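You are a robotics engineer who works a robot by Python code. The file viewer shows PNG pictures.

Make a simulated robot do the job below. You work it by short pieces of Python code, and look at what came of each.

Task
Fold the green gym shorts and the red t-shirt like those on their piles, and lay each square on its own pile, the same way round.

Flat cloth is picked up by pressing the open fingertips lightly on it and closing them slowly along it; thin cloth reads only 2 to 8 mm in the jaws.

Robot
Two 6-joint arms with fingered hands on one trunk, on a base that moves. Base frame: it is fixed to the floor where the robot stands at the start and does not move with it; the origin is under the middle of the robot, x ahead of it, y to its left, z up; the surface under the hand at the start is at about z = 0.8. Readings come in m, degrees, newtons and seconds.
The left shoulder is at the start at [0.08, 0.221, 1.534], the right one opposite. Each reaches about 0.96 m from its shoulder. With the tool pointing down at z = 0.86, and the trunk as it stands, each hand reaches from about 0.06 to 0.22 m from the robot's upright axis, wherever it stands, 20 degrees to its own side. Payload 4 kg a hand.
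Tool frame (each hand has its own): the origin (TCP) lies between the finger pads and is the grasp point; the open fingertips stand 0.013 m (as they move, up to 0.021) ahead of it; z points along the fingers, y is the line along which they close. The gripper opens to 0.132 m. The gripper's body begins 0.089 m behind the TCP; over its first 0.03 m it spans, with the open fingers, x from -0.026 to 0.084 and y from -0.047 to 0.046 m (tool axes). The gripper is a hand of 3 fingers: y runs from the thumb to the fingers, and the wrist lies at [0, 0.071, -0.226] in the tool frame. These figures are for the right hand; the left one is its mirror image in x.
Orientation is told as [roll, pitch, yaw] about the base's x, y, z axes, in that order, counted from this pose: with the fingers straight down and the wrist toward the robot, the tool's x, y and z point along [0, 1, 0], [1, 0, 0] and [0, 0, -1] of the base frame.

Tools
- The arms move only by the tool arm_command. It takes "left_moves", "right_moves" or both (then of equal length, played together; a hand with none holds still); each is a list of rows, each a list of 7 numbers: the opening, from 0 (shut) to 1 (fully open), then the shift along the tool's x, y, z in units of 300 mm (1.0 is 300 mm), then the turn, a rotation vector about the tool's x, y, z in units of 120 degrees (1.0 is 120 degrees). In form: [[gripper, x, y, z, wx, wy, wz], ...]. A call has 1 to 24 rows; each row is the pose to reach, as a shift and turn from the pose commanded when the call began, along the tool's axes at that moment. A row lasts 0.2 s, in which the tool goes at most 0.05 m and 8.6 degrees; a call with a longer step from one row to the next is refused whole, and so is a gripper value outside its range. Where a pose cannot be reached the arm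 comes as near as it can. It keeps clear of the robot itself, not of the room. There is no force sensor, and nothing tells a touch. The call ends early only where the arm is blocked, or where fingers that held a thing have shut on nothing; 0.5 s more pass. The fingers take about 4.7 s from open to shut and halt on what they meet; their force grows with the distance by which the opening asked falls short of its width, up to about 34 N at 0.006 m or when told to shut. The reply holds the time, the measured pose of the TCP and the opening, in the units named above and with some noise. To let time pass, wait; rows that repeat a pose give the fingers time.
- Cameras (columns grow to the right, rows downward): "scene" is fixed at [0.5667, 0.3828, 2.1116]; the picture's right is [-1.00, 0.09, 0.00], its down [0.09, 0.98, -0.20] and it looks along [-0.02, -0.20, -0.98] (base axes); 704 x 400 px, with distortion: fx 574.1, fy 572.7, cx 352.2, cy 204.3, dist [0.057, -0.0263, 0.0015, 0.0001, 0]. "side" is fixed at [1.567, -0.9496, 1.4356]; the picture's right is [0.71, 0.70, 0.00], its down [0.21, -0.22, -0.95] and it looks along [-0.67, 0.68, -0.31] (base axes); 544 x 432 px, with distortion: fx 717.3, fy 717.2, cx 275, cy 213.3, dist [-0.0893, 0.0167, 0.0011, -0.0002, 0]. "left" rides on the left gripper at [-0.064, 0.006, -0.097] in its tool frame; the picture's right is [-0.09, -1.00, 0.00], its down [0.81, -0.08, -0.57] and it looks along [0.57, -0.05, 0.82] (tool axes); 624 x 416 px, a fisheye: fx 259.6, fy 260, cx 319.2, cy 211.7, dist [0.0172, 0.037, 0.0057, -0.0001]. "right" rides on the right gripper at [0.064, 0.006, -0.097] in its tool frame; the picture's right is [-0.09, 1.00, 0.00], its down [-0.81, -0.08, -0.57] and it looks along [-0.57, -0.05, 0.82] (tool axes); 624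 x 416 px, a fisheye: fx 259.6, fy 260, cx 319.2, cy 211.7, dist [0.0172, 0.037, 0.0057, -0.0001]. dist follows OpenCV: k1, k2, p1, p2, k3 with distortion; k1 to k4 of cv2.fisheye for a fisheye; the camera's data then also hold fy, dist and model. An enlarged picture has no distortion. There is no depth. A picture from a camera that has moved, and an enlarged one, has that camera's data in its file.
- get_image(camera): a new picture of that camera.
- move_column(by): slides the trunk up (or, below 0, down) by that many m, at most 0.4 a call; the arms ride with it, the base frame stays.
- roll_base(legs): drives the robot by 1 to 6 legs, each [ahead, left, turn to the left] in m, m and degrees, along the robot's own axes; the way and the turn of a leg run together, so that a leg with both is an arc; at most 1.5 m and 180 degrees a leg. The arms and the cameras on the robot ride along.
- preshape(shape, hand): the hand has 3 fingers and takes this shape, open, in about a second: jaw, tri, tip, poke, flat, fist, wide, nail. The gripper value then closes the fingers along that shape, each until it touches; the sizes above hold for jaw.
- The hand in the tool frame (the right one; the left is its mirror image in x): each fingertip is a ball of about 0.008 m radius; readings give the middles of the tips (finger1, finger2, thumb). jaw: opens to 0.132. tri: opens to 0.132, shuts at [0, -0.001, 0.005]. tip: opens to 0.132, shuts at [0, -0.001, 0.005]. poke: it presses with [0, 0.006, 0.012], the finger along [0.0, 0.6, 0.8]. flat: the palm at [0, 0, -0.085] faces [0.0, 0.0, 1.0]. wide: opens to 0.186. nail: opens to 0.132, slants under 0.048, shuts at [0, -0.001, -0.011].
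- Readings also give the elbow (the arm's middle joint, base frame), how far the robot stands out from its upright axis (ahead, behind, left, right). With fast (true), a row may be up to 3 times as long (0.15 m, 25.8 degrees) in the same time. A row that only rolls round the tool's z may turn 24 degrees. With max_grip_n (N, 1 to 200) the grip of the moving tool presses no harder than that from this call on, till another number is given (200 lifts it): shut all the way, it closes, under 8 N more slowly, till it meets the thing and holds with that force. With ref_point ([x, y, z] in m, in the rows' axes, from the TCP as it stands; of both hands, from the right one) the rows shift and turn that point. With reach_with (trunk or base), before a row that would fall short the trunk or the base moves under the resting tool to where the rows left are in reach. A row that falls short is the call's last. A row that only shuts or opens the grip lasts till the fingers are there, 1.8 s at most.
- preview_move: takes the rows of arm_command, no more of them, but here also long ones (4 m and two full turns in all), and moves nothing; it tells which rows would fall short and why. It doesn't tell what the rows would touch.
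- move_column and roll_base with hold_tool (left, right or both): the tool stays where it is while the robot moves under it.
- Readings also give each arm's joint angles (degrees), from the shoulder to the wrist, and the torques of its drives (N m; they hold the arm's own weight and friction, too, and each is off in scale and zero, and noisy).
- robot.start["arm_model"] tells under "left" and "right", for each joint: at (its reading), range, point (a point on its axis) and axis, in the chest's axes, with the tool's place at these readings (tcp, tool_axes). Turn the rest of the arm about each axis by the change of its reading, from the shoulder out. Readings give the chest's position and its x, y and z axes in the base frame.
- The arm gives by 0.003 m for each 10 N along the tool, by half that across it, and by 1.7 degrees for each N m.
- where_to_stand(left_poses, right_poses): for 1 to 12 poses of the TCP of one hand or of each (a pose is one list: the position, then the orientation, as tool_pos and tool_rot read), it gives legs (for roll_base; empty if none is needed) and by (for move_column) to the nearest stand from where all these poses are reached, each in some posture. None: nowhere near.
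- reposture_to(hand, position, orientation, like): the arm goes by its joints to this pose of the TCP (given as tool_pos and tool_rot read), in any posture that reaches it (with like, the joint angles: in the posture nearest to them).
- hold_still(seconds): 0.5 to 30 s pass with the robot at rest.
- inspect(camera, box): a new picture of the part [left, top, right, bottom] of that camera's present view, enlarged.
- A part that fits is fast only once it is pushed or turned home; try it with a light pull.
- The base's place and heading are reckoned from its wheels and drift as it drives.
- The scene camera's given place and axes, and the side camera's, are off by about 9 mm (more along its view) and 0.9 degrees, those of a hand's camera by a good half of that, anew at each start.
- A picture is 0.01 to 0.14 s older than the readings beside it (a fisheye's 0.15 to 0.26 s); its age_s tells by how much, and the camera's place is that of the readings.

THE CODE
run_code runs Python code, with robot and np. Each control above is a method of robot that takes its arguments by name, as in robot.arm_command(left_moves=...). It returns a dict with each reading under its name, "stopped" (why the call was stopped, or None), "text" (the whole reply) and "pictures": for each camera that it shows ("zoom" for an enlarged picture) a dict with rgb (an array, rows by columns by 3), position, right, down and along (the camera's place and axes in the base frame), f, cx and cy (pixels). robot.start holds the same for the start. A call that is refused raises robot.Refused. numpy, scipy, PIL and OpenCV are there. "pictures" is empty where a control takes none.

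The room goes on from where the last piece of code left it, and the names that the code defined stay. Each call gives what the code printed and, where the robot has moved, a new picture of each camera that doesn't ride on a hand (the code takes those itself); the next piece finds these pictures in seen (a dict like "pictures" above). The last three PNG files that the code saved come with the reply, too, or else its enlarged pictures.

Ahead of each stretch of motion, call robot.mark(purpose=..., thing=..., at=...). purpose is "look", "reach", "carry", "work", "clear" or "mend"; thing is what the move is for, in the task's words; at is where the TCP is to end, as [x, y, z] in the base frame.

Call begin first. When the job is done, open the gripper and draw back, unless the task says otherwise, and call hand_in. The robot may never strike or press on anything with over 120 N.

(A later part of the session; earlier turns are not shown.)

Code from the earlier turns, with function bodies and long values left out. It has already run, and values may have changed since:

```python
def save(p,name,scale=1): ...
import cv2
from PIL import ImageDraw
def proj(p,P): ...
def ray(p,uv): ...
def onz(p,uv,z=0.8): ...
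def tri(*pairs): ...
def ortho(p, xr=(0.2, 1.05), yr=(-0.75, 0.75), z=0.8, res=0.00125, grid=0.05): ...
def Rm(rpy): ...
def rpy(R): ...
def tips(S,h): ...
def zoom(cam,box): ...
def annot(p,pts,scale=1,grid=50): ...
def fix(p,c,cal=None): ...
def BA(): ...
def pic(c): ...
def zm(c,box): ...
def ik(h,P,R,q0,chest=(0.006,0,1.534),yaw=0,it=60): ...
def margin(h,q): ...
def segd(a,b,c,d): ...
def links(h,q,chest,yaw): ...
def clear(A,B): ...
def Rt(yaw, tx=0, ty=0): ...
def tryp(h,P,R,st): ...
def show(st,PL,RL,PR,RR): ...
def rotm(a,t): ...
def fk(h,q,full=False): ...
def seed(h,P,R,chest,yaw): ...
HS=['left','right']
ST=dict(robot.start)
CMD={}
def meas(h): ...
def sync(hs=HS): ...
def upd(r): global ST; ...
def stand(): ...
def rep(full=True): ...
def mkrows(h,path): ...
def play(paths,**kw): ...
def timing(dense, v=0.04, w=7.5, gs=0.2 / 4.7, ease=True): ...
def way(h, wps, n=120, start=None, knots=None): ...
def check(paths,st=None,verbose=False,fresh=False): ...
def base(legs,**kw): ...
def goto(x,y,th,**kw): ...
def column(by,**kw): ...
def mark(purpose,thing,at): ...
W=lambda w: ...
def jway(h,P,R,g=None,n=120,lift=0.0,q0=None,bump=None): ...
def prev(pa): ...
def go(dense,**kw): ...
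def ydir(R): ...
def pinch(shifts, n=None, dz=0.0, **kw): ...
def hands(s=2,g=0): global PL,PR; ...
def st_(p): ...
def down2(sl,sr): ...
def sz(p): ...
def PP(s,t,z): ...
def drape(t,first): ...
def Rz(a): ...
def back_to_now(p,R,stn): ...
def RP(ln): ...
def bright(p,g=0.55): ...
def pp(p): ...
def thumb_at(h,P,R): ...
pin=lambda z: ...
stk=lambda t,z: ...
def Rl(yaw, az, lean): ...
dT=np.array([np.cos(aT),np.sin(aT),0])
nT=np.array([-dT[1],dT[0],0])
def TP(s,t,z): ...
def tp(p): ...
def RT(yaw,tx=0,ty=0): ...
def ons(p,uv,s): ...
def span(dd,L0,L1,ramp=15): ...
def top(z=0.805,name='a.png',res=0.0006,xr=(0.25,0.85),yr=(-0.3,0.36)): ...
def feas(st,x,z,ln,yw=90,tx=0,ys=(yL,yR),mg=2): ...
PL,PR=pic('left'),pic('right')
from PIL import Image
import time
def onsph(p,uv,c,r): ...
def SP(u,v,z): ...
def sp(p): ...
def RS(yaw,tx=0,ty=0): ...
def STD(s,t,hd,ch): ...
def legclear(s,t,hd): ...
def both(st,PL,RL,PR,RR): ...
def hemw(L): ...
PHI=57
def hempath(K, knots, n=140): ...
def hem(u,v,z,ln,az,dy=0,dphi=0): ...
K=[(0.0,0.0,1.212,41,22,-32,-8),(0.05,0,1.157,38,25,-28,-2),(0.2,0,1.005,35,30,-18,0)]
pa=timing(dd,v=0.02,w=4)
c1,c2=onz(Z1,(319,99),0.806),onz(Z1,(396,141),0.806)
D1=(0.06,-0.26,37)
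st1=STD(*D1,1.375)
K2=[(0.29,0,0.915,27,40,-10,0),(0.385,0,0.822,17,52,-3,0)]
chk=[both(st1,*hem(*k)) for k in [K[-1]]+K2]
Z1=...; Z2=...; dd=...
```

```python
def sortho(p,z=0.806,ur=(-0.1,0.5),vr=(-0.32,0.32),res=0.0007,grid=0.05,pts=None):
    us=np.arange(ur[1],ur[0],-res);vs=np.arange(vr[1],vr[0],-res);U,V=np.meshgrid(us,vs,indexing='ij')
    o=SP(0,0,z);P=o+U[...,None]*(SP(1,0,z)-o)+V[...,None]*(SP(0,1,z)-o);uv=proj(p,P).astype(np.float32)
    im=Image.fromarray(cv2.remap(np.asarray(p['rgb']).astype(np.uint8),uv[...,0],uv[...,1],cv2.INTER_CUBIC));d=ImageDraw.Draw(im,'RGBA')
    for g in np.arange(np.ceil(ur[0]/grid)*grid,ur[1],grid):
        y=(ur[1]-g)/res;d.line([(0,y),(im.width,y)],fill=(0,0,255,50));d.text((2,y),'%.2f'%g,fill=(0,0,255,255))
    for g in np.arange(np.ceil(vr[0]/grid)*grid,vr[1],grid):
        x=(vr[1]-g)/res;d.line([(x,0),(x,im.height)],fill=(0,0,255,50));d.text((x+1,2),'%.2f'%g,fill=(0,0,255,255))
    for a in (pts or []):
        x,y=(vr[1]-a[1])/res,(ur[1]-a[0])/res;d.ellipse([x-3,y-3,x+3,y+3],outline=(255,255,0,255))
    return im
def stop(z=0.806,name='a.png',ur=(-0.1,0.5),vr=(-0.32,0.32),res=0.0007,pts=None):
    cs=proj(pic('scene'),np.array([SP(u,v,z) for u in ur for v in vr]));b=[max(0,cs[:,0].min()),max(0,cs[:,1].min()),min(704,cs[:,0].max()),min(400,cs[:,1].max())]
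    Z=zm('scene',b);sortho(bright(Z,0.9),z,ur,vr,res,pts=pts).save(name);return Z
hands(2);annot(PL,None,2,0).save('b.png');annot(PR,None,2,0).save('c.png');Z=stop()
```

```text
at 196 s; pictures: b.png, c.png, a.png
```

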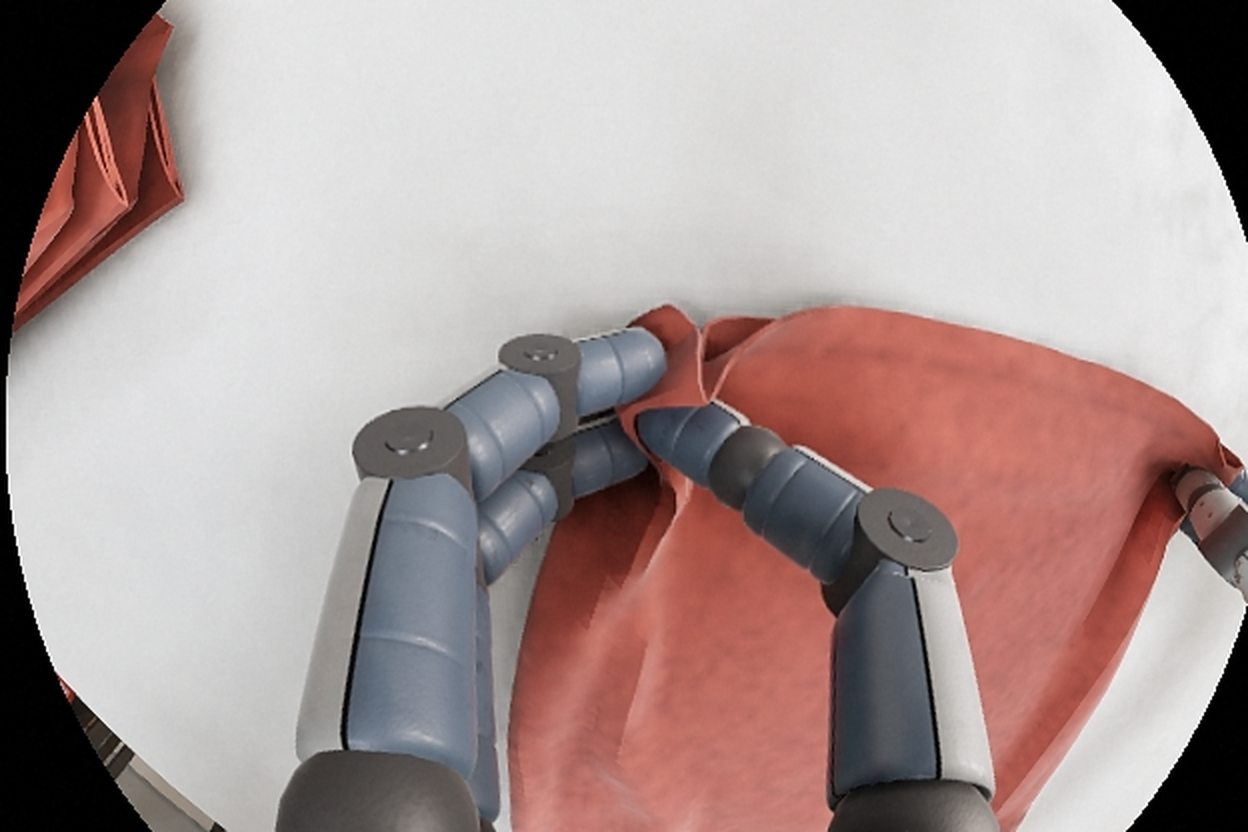

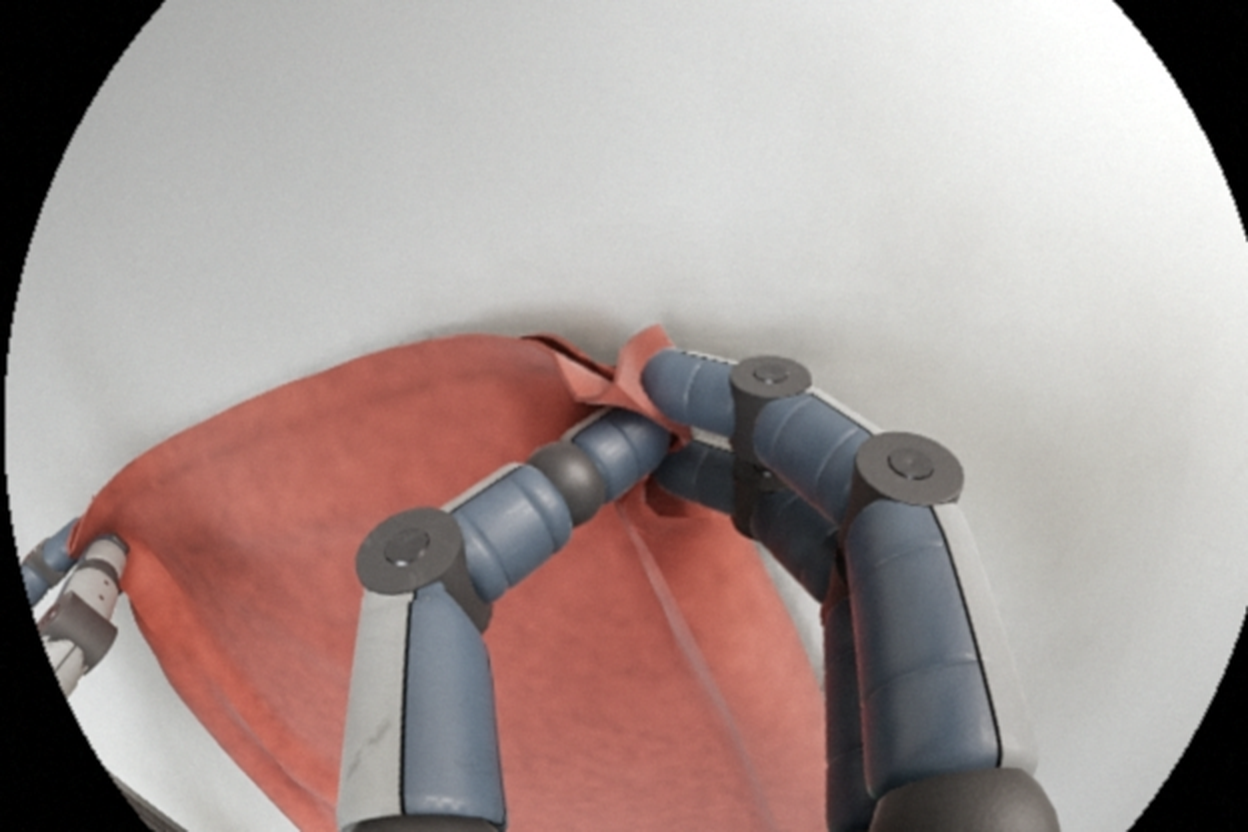

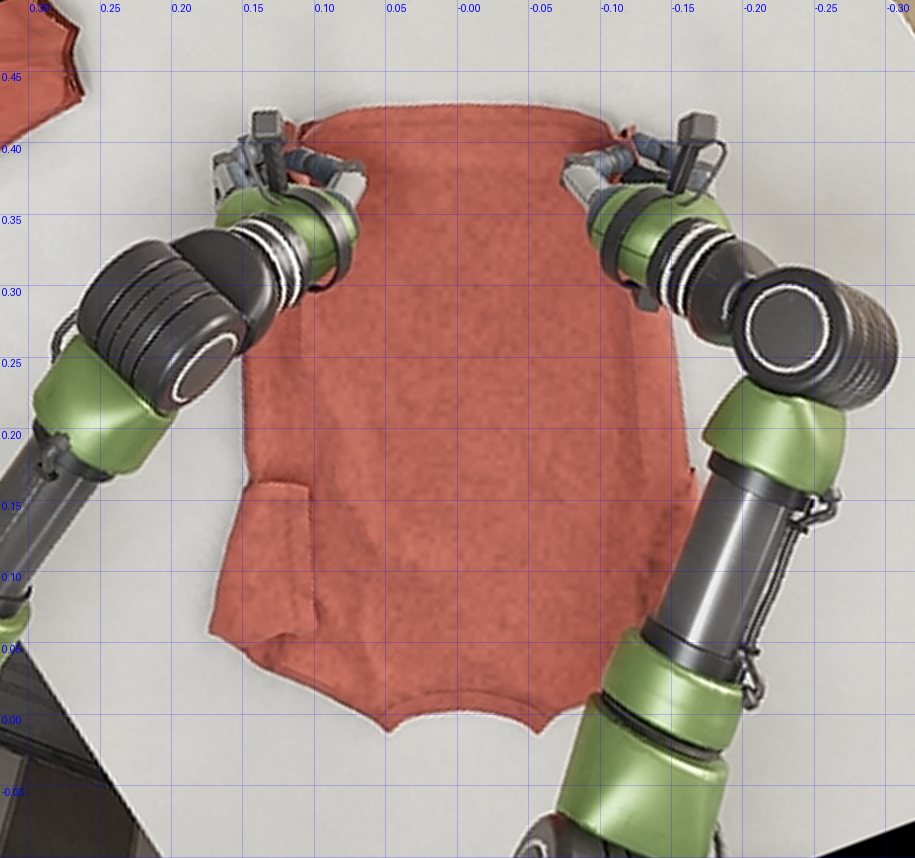

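```python
def RF(yaw,th): # shirt-frame yaw, then lean so that the fingers point toward +v by th
    return Rl(6.5+PHI+yaw,6.5+PHI+90,th)
def colclear(s,t,hd):
    # column front corners against the table's near edge
    return 0.197-max((s+(Rz(hd)@np.array([-0.06,y,0]))[0]) for y in(-0.12,0.12))
def okm(h,P,R,st):
    q,e,L=tryp(h,P,R,st);return (min(margin(h,q),q[3]-15) if e<1.5e-3 else -1),L
t0=time.time();out=[]
for s in (-0.04,0.02,0.08,0.13):
  for t in (0.0,0.08,0.16,0.22):
    for hd in (-35,-25,-15,-5,5):
      if legclear(s,t,hd)<0.035 or colclear(s,t,hd)<0.04: continue
      for ch in (1.42,1.48,1.54):
        st=STD(s,t,hd,ch)
        m1,_=okm('left',SP(0.40,0.14,0.814),RF(0,0),st)
        if m1<3: continue
        m2,_=okm('right',SP(0.08,0.158,0.816),RF(-180,0),st);m3,_=okm('right',SP(0.08,-0.04,0.87),RF(-180,0),st)
        if min(m2,m3)<3: continue
        th=-1
        for a in (0,10,20,30,40,50,60):
            if okm('left',SP(0.40,0.035,0.83),RF(0,a),st)[0]<2: break
            th=a
        far=min(okm('left',SP(0.40,-0.148,0.814),RF(0,0),st)[0],okm('right',SP(0.07,-0.16,0.816),RF(-180,0),st)[0])
        out.append((th,round(far),s,t,hd,ch,round(m1),round(m2),round(legclear(s,t,hd),2)))
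out.sort(reverse=True);print(time.time()-t0)
for o in out[:14]: print(o)
print('also far');[print(o) for o in out if o[1]>3]
```

```text
7.583461046218872
(40, 20, 0.13, 0.16, -35, 1.48, 15, 42, np.float64(0.05))
(40, 17, 0.13, 0.0, -35, 1.54, 6, 42, np.float64(0.18))
(40, 5, 0.13, 0.16, -25, 1.48, 17, 39, np.float64(0.07))
(40, -1, 0.13, 0.08, -35, 1.54, 13, 48, np.float64(0.12))
(30, -1, 0.13, 0.16, -5, 1.42, 12, 22, np.float64(0.06))
(30, -1, 0.13, 0.16, -15, 1.48, 19, 34, np.float64(0.07))
(30, -1, 0.13, 0.16, -25, 1.54, 25, 43, np.float64(0.07))
(30, -1, 0.13, 0.16, -35, 1.54, 23, 49, np.float64(0.05))
(30, -1, 0.13, 0.08, 5, 1.42, 5, 18, np.float64(0.12))
(30, -1, 0.13, 0.08, -5, 1.48, 12, 28, np.float64(0.14))
(30, -1, 0.13, 0.08, -15, 1.48, 10, 34, np.float64(0.14))
(30, -1, 0.13, 0.08, -25, 1.54, 16, 43, np.float64(0.14))
(30, -1, 0.13, 0.0, -5, 1.48, 4, 15, np.float64(0.22))
(30, -1, 0.13, 0.0, -15, 1.54, 11, 28, np.float64(0.22))
also far
(40, 20, 0.13, 0.16, -35, 1.48, 15, 42, np.float64(0.05))
(40, 17, 0.13, 0.0, -35, 1.54, 6, 42, np.float64(0.18))
(40, 5, 0.13, 0.16, -25, 1.48, 17, 39, np.float64(0.07))
(20, 26, 0.13, 0.08, -25, 1.48, 8, 39, np.float64(0.14))
(20, 9, 0.13, 0.16, -15, 1.42, 11, 25, np.float64(0.07))
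(10, 25, 0.13, 0.16, -25, 1.42, 9, 28, np.float64(0.07))
(10, 22, 0.13, 0.08, -35, 1.48, 5, 43, np.float64(0.12))
(10, 20, 0.13, 0.16, -35, 1.42, 7, 32, np.float64(0.05))
(10, 18, 0.08, 0.16, -35, 1.42, 5, 34, np.float64(0.08))
at 196 s; pictures: none, as the robot has not moved
```

```python
mark('clear','red t-shirt',SP(0.39,0,0.87))
dd={}
for h,sg in (('left',1),('right',-1)):
    dd[h]=way(h,[(SP(0.388,sg*0.119,0.8165),RS(sg*95,0,8),0.0),(SP(0.388,sg*0.138,0.8165),RS(sg*95,0,8),W(0.05)),(SP(0.386,sg*0.142,0.835),RS(sg*95,0,10),W(0.052))],knots=[0,1,3,4])
print(go(dd,v=0.012,w=4));rep()
Z=stop()
Z2=zm('side',[100,210,400,350]);annot(bright(Z2,0.9),None,2,0).save('b.png')
```

```text
rows 15 clear 0.124 min elbow/wrist z 1.029 {'left': 'err 0.0001 margin 45 jump 3 minz 0.817', 'right': 'err 0.0140 margin 12 jump 18 minz 0.817'}
right hand would fall short: row 7, 8, 9, 10, 11, 12 (row 7: the arm is stretched; short by 0.003 m and 0.0 degrees; another posture of the arm reaches the last pose; with reach_with the robot looks for a place from which the rows are in reach)
left fingertips at the last pose, as now bent (base frame): [[0.495, 0.258, 0.834], [0.485, 0.237, 0.829], [0.5, 0.243, 0.836]]
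right fingertips at the last pose, as now bent (base frame): [[0.761, 0.126, 0.835], [0.75, 0.105, 0.83], [0.746, 0.12, 0.835]]
False
left [0.5186 0.2324 0.8222] [-17.0, 2.7, 157.1] open 0.0092 err mm [-0.1  0.6  0.2] 0.2deg q [-14  16  83  27 -61 117]
right [0.7281 0.1281 0.8215] [16.7, 1.5, -36.2] open 0.0086 err mm [ 0.   0.7 -0.5] 0.3deg q [  2  37  50  44 -84  67]
t 196.1 base [0.0889, -0.25, 43.0] chest [0.0922, -0.2479, 1.3747]
at 196 s; pictures: scene, side, a.png, b.png
```

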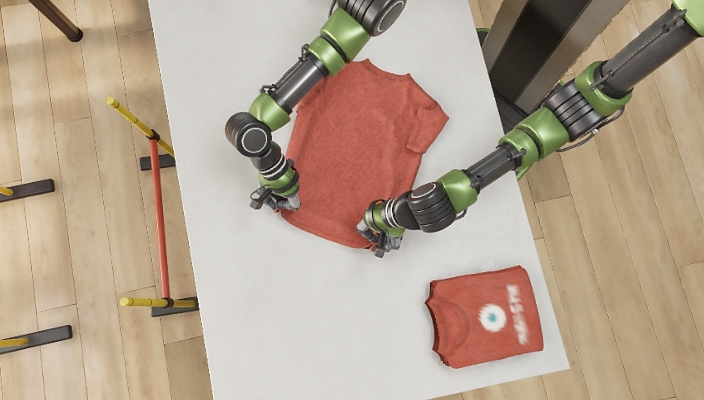

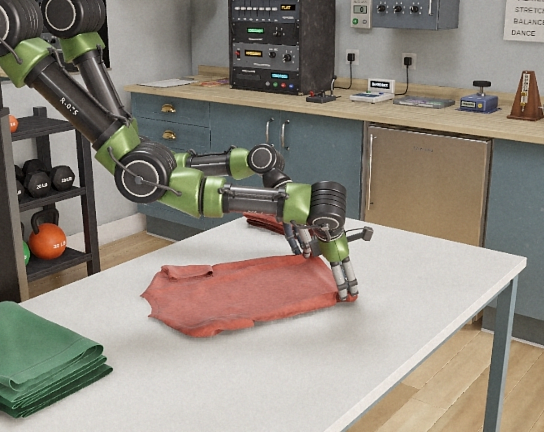

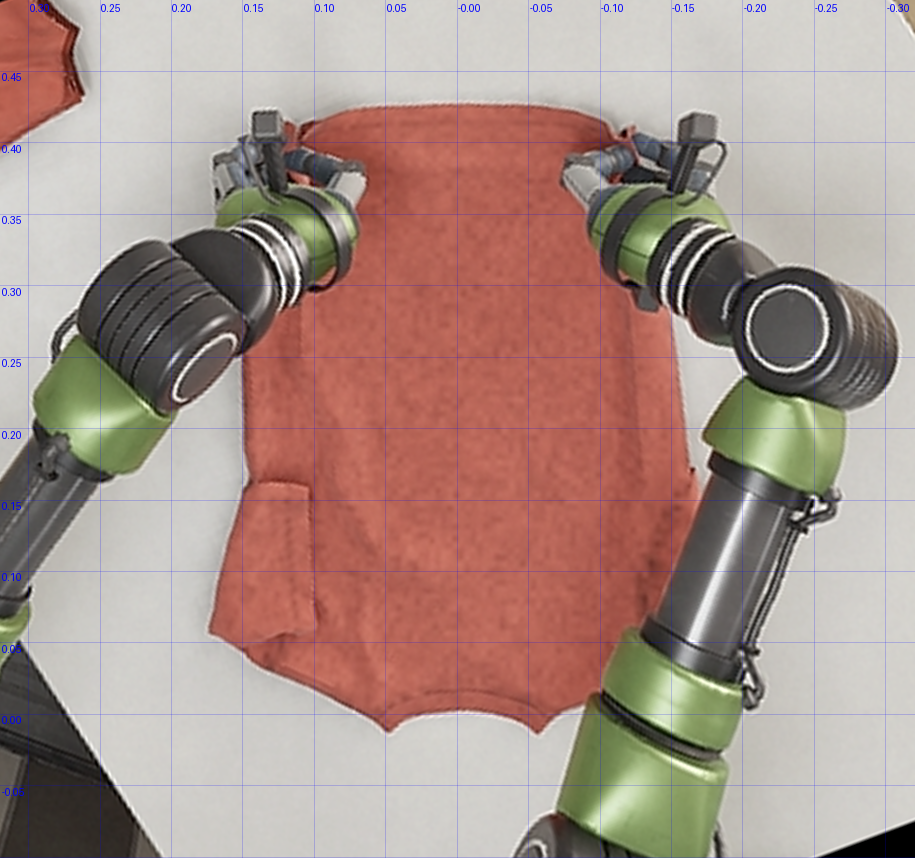

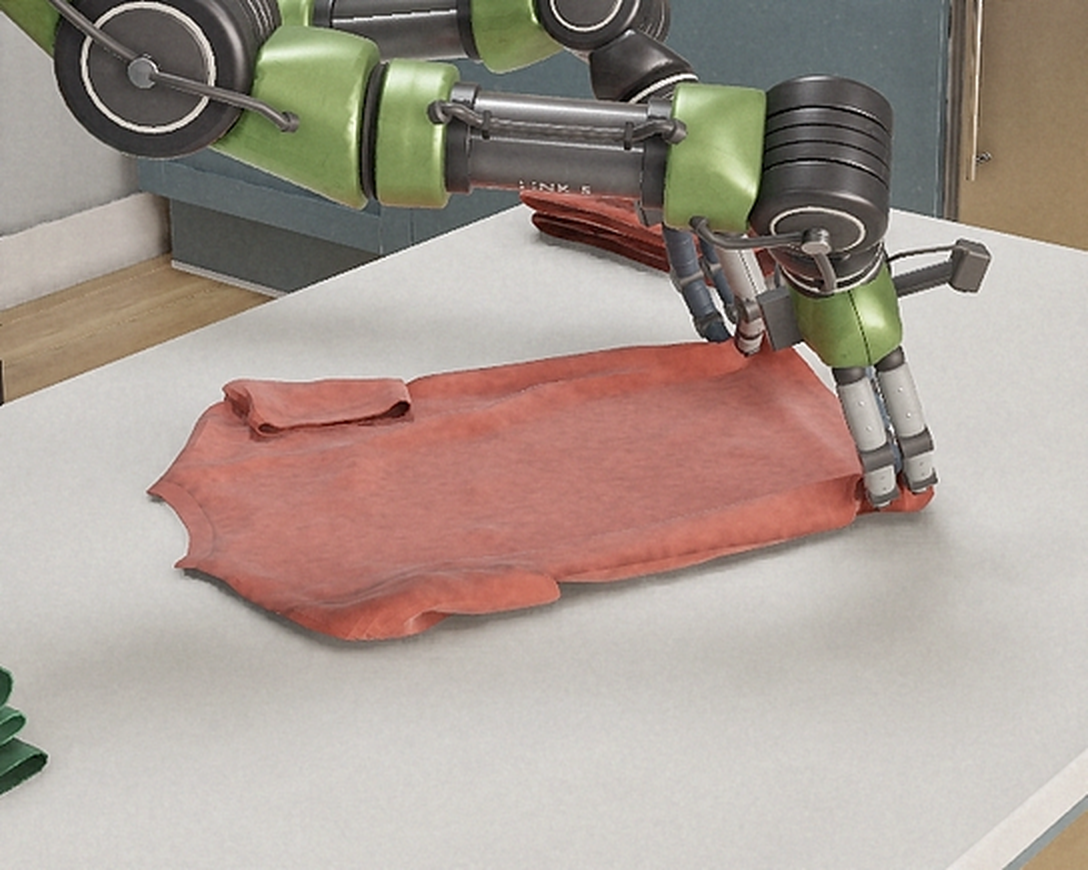

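```python
dd={}
for h,sg in (('left',1),('right',-1)):
    R=CMD[h][1]
    dd[h]=way(h,[(SP(0.386,sg*0.119,0.8175),R,0.0),(SP(0.386,sg*0.137,0.8175),R,W(0.05)),(SP(0.382,sg*0.14,0.84),R,W(0.052))],knots=[0,1,3,4])
print(go(dd,v=0.012,w=4));rep()
Z=stop()
Z2=zm('side',[100,210,400,350]);annot(bright(Z2,0.9),None,2,0).save('b.png')
```

```text
rows 13 clear 0.128 min elbow/wrist z 1.021 {'left': 'err 0.0002 margin 50 jump 2 minz 0.818', 'right': 'err 0.0000 margin 29 jump 4 minz 0.818'}
True
left [0.4963 0.2394 0.8396] [-16.9, 2.6, 157.2] open 0.0512 err mm [-0.4  0.  -0.4] 0.1deg q [-12  13  89  27 -65 117]
right [0.7476 0.1148 0.8394] [16.7, 1.5, -36.2] open 0.0506 err mm [ 0.3  0.3 -0.6] 0.3deg q [  4  38  51  44 -87  67]
t 199.7 base [0.0889, -0.25, 43.0] chest [0.0923, -0.2477, 1.3747]
at 200 s; pictures: scene, side, a.png, b.png
```

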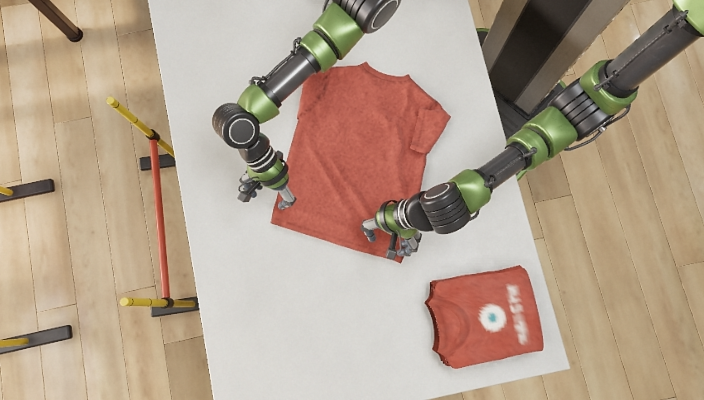

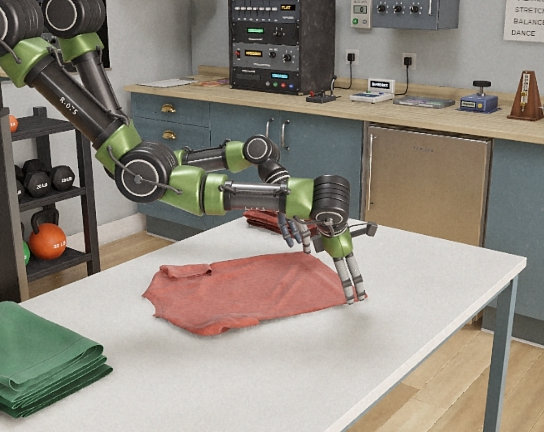

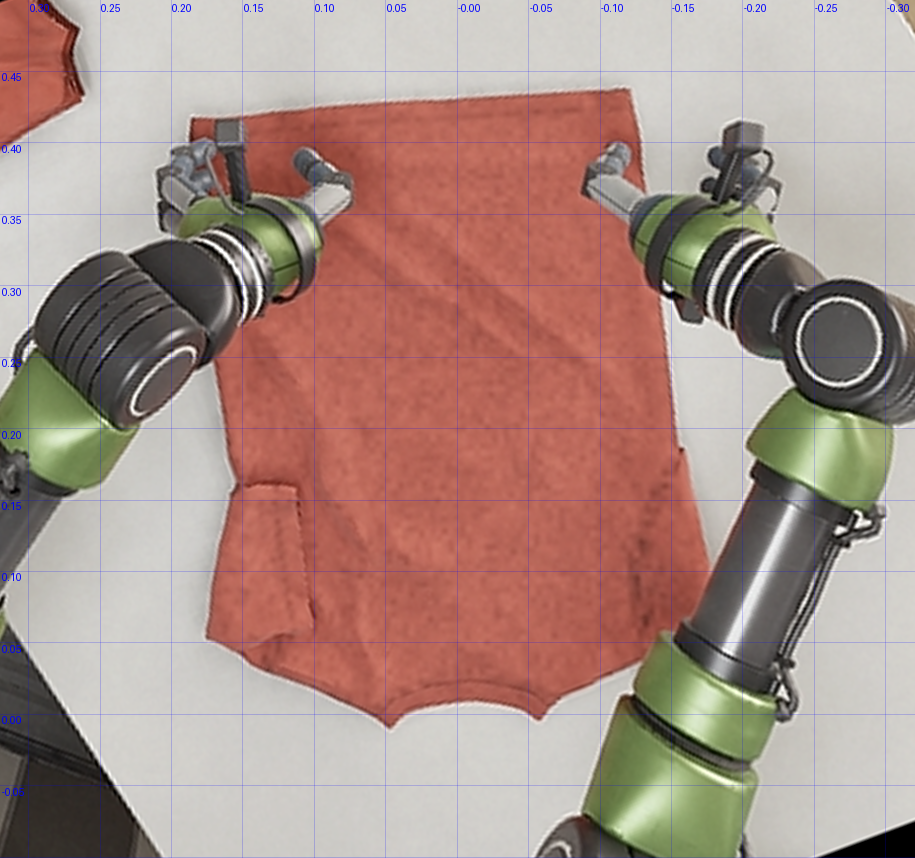

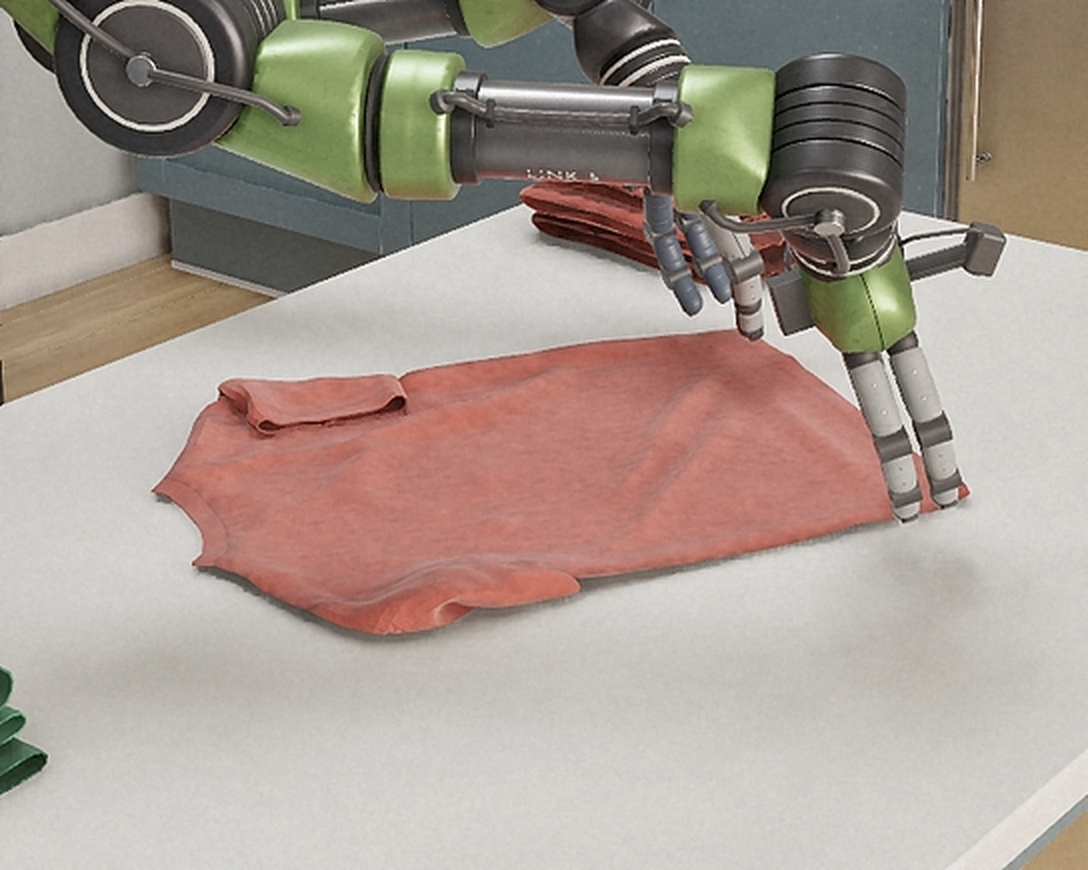

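```python
o=SP(-0.005,-0.005,0);S0,T0=o@dT,o@nT;PHI=62;print(S0,T0)
for D in [(0.13,0.15,-30),(0.12,0.15,-30),(0.13,0.14,-27),(0.11,0.14,-30)]:
  for ch in (1.45,1.475):
    st=STD(*D,ch)
    print(D,ch,'leg %.3f col %.3f'%(legclear(*D),colclear(*D)),[round(okm(h,P,R,st)[0]) for h,P,R in [('left',SP(0.405,0.142,0.814),RF(0,0)),('left',SP(0.405,0.035,0.83),RF(0,25)),('left',SP(0.405,0.035,0.83),RF(0,35)),('left',SP(0.405,-0.142,0.814),RF(0,0)),('right',SP(0.08,0.158,0.816),RF(-180,0)),('right',SP(0.07,-0.17,0.816),RF(-180,0))]])
```

```text
0.43147015766465197 -0.22191654801480223
(0.13, 0.15, -30) 1.45 leg 0.069 col 0.059 [15, 1, -1, 25, 34, 35]
(0.13, 0.15, -30) 1.475 leg 0.069 col 0.059 [18, 5, 2, 28, 37, 27]
(0.12, 0.15, -30) 1.45 leg 0.074 col 0.069 [14, 1, -1, 25, 34, 31]
(0.12, 0.15, -30) 1.475 leg 0.074 col 0.069 [18, 5, 2, 29, 38, 22]
(0.13, 0.14, -27) 1.45 leg 0.082 col 0.066 [14, 1, -1, 25, 34, 34]
(0.13, 0.14, -27) 1.475 leg 0.082 col 0.066 [18, 5, 2, 29, 38, 34]
(0.11, 0.14, -30) 1.45 leg 0.088 col 0.079 [13, 0, -1, 25, 36, 29]
(0.11, 0.14, -30) 1.475 leg 0.088 col 0.079 [16, 4, 2, 29, 39, 19]
at 200 s; pictures: none, as the robot has not moved
```

```python
st=STD(0.122,0.145,-29,1.48)
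mark('reach','red t-shirt',SP(0.24,-0.15,0.94))
r=column(0.105);print(r['stopped'])
r=goto(*st[:3]);print(r['stopped']);rep();print(tp(np.array([*stand()[:2],0])),sp(CMD['left'][0]),sp(CMD['right'][0]))
PL,PR=pic('left'),pic('right');annot(PL,None,2,0).save('c.png')
Z=stop()
Z2=zm('side',[130,230,310,350]);annot(bright(Z2,0.9),None,2,0).save('b.png')
```

```text
None
None
left [ 0.7233 -0.0067  0.9448] [-16.9, 2.5, 93.5] open 0.0524 err mm [0. 0. 0.] 0.0deg q [-12  13  89  27 -66 117]
right [ 0.7231 -0.2868  0.9446] [16.8, 1.5, -99.8] open 0.0506 err mm [0. 0. 0.] 0.0deg q [  4  38  51  44 -87  67]
t 205.2 base [0.1008, 0.1421, -20.6] chest [0.1072, 0.139, 1.4793]
[0.122 0.126 0.   ] [ 0.252 -0.19   0.945] [-0.008 -0.293  0.945]
at 205 s; pictures: scene, side, c.png, a.png, b.png
```

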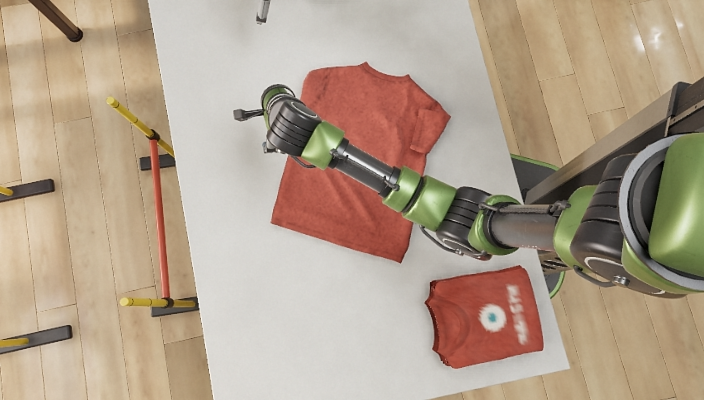

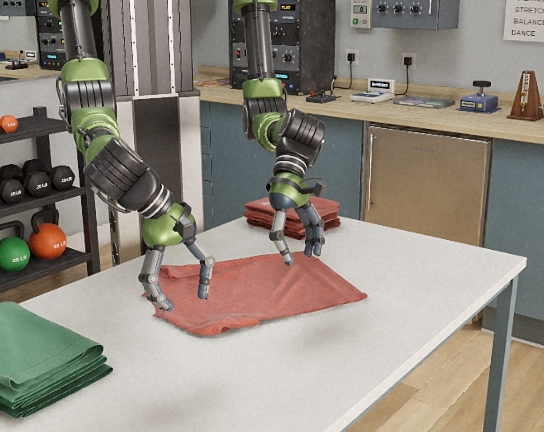

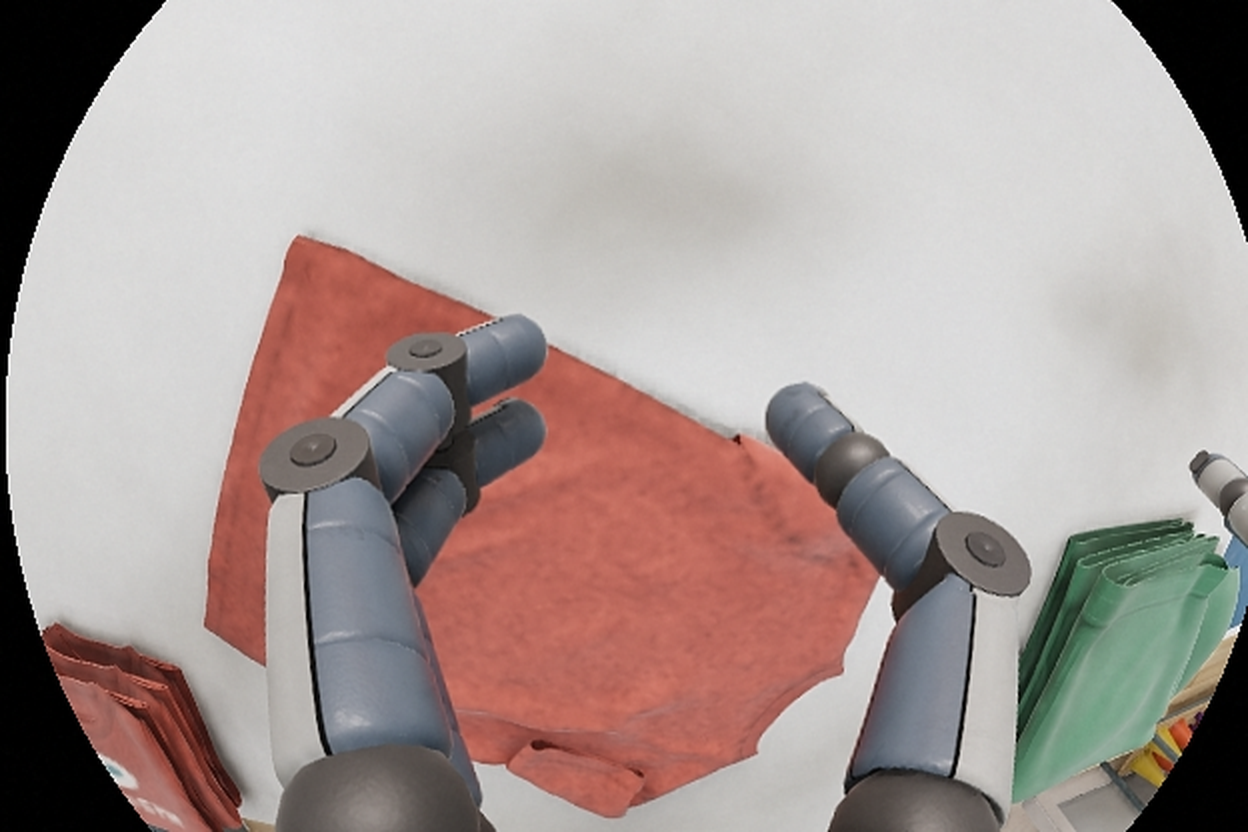

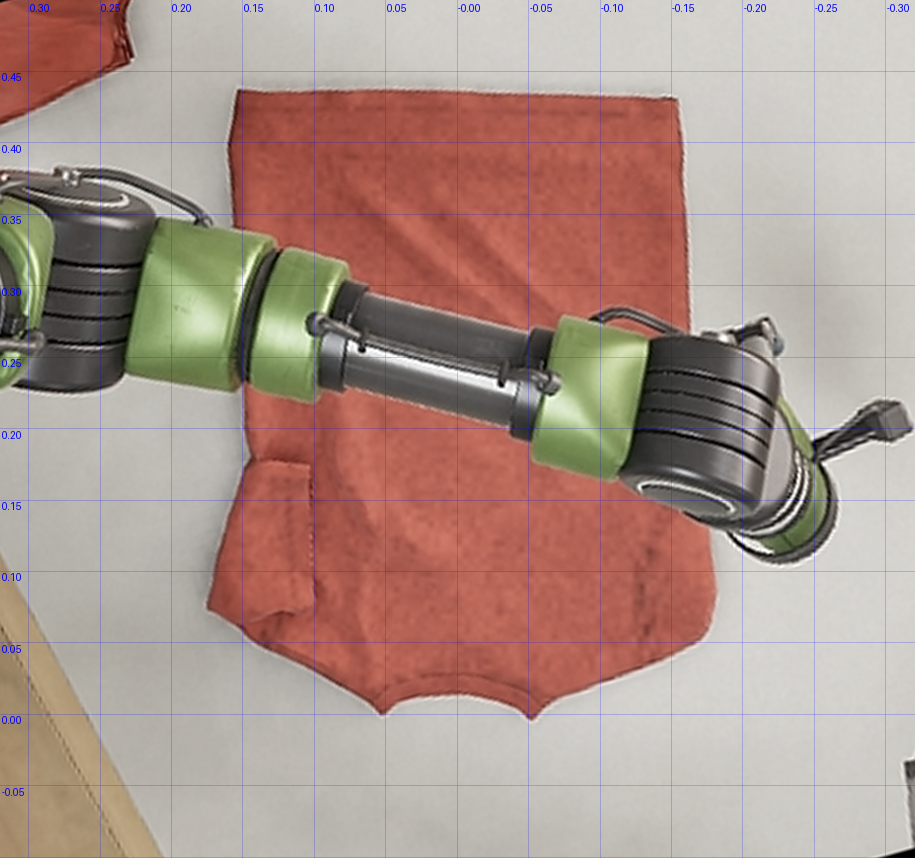

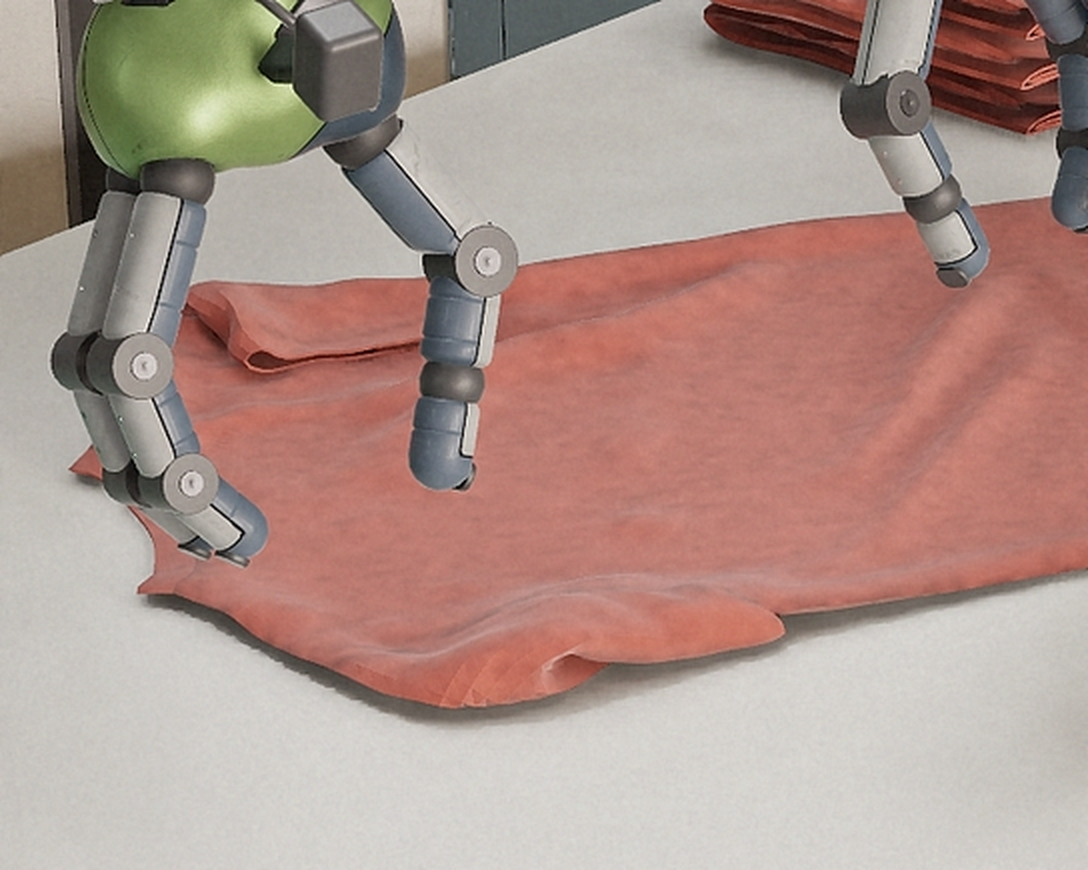

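```python
for uv in [(149,118.5),(369,218.5),(421,337),(378,377),(103,313)]: print(sp(onz(PL,uv,0.804)))
im=sortho(bright(PL,0.8),0.806,ur=(-0.05,0.5),vr=(-0.25,0.2),res=0.0007);im.save('a.png')
im=sortho(bright(PR,0.8),0.812,ur=(-0.05,0.25),vr=(-0.25,0.05),res=0.0004);im.save('b.png')
annot(PR,None,2,0).save('c.png')
```

```text
[ 0.428 -0.152  0.804]
[ 0.173 -0.169  0.804]
[-0.01  -0.053  0.804]
[-0.004  0.049  0.804]
[0.428 0.146 0.804]
at 205 s; pictures: a.png, b.png, c.png
```

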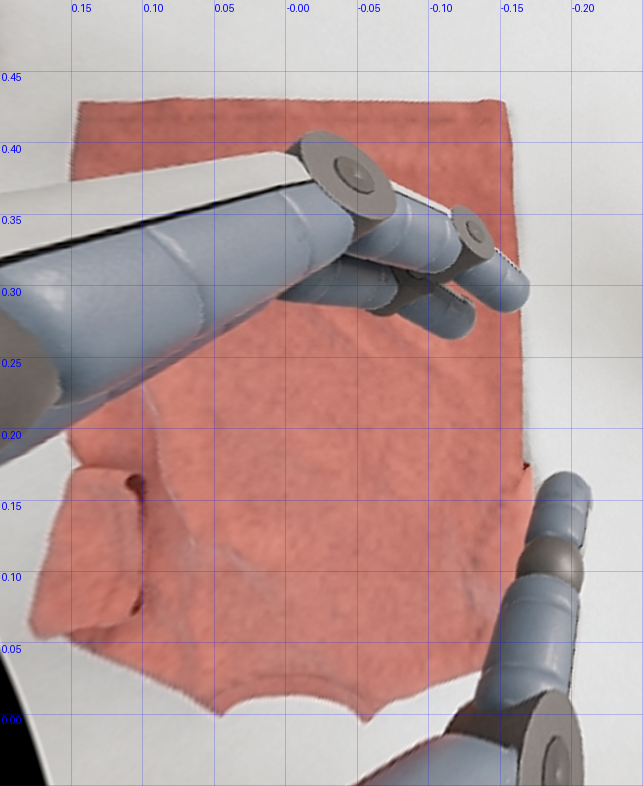

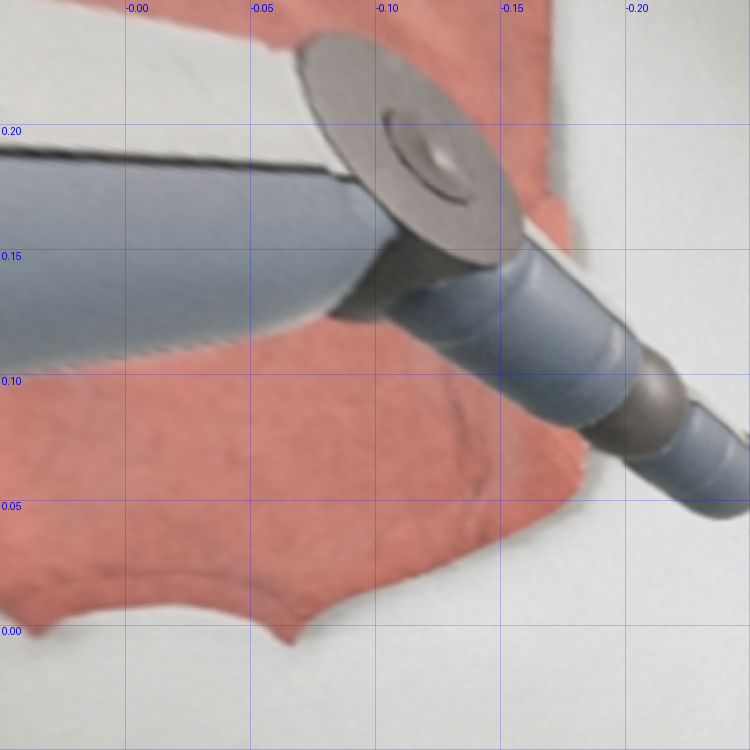

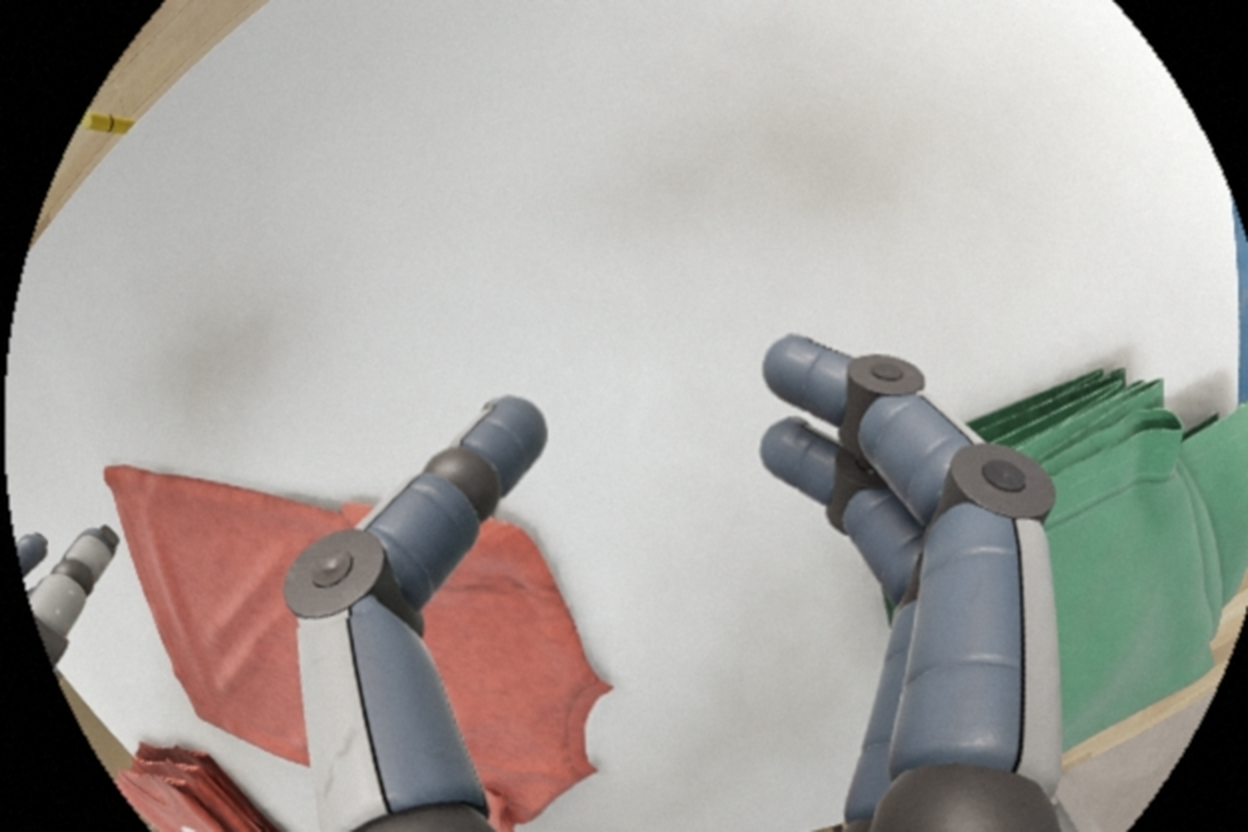

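```python
mark('reach','red t-shirt',SP(0.389,-0.147,0.814))
dd={'left':way('left',[(SP(0.385,-0.15,0.87),RF(2,-4),W(0.042)),(SP(0.389,-0.147,0.84),RF(0,0),W(0.04))],knots=[0,3,4]),
    'right':way('right',[(SP(0.055,-0.11,0.87),RF(-181,-4),W(0.042)),(SP(0.058,-0.098,0.842),RF(-180,0),W(0.04))],knots=[0,3,4])}
print(go(dd,v=0.035));rep()
PL,PR=pic('left'),pic('right')
def tippts(h):
    T=np.array(ST[h+'_fingertips'])@CMD[h][1].T+CMD[h][0];return [sp(a) for a in T]
print(tippts('left'),tippts('right'))
sortho(bright(PL,0.8),0.804,ur=(0.3,0.48),vr=(-0.22,-0.06),res=0.0003,grid=0.02,pts=tippts('left')).save('a.png')
sortho(bright(PR,0.8),0.806,ur=(-0.03,0.19),vr=(-0.22,-0.02),res=0.0003,grid=0.02,pts=tippts('right')).save('b.png')
```

```text
rows 9 clear 0.172 min elbow/wrist z 1.066 {'left': 'err 0.0000 margin 25 jump 8 minz 0.840', 'right': 'err 0.0000 margin 26 jump 8 minz 0.842'}
True
left [0.7337 0.1366 0.84  ] [-0.1, 0.1, 68.3] open 0.0408 err mm [0.5 0.2 0. ] 0.2deg q [  8  23  60  40 -90  79]
right [ 0.5662 -0.152   0.843 ] [0.1, 0.2, -111.7] open 0.0402 err mm [-0.1  1.6  1. ] 0.3deg q [ -5  12  76  40 -84  93]
t 208.2 base [0.1009, 0.1422, -20.6] chest [0.1074, 0.1411, 1.4793]
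[array([ 0.417, -0.159,  0.835]), array([ 0.418, -0.135,  0.835]), array([ 0.36 , -0.147,  0.836])] [array([ 0.03 , -0.11 ,  0.837]), array([ 0.031, -0.086,  0.836]), array([ 0.088, -0.098,  0.838])]
at 208 s; pictures: scene, side, a.png, b.png
```

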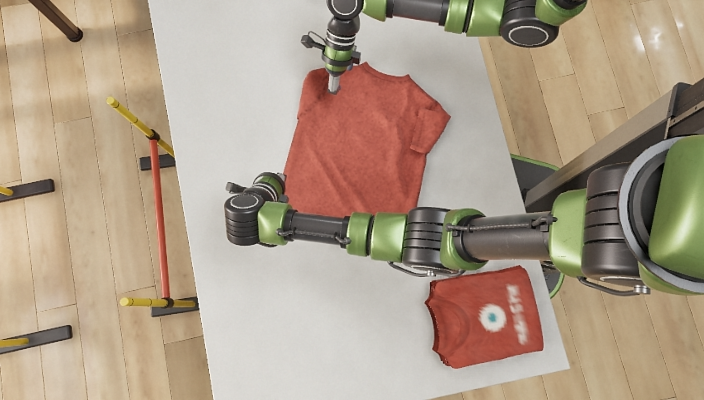

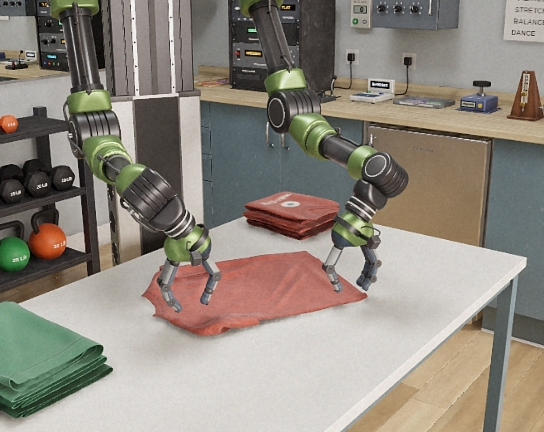

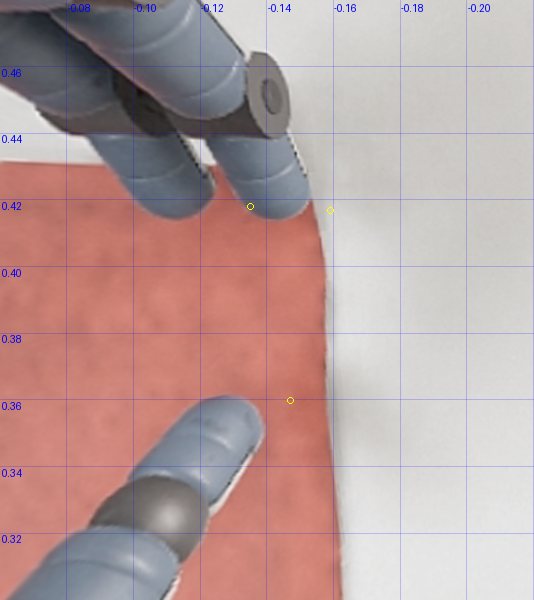

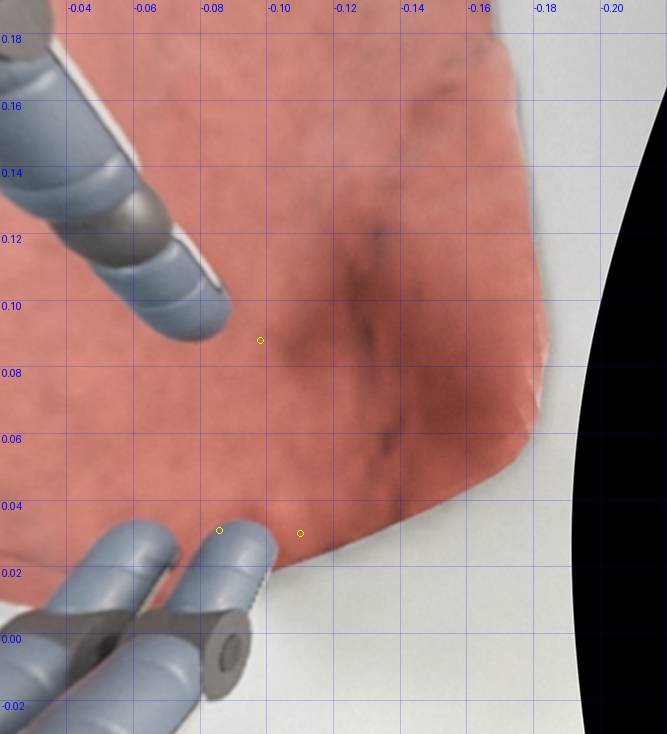

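```python
dd={'left':way('left',[(SP(0.390,-0.143,0.8137),)]),'right':way('right',[(SP(0.059,-0.098,0.8137),)])}
print(go(dd,v=0.011))
print(pinch({'left':np.zeros(3),'right':np.zeros(3)},dz=-0.002));rep()
hands(2);Z2=zm('side',[130,250,270,350]);annot(bright(Z2,0.9),None,2,0).save('c.png')
```

```text
rows 4 clear 0.224 min elbow/wrist z 1.039 {'left': 'err 0.0002 margin 27 jump 3 minz 0.814', 'right': 'err 0.0002 margin 31 jump 3 minz 0.814'}
True
True
left [0.7309 0.1391 0.8129] [-0.1, 0.1, 68.3] open 0.0086 err mm [1.1 0.3 1.2] 0.2deg q [  8  24  54  40 -86  75]
right [ 0.5668 -0.1515  0.8129] [0.1, 0.2, -111.7] open 0.0116 err mm [0.2 1.2 1.2] 0.3deg q [ -5  13  70  41 -80  89]
t 213.0 base [0.1009, 0.1422, -20.6] chest [0.1068, 0.1413, 1.4793]
at 214 s; pictures: scene, side, a.png, b.png, c.png
```

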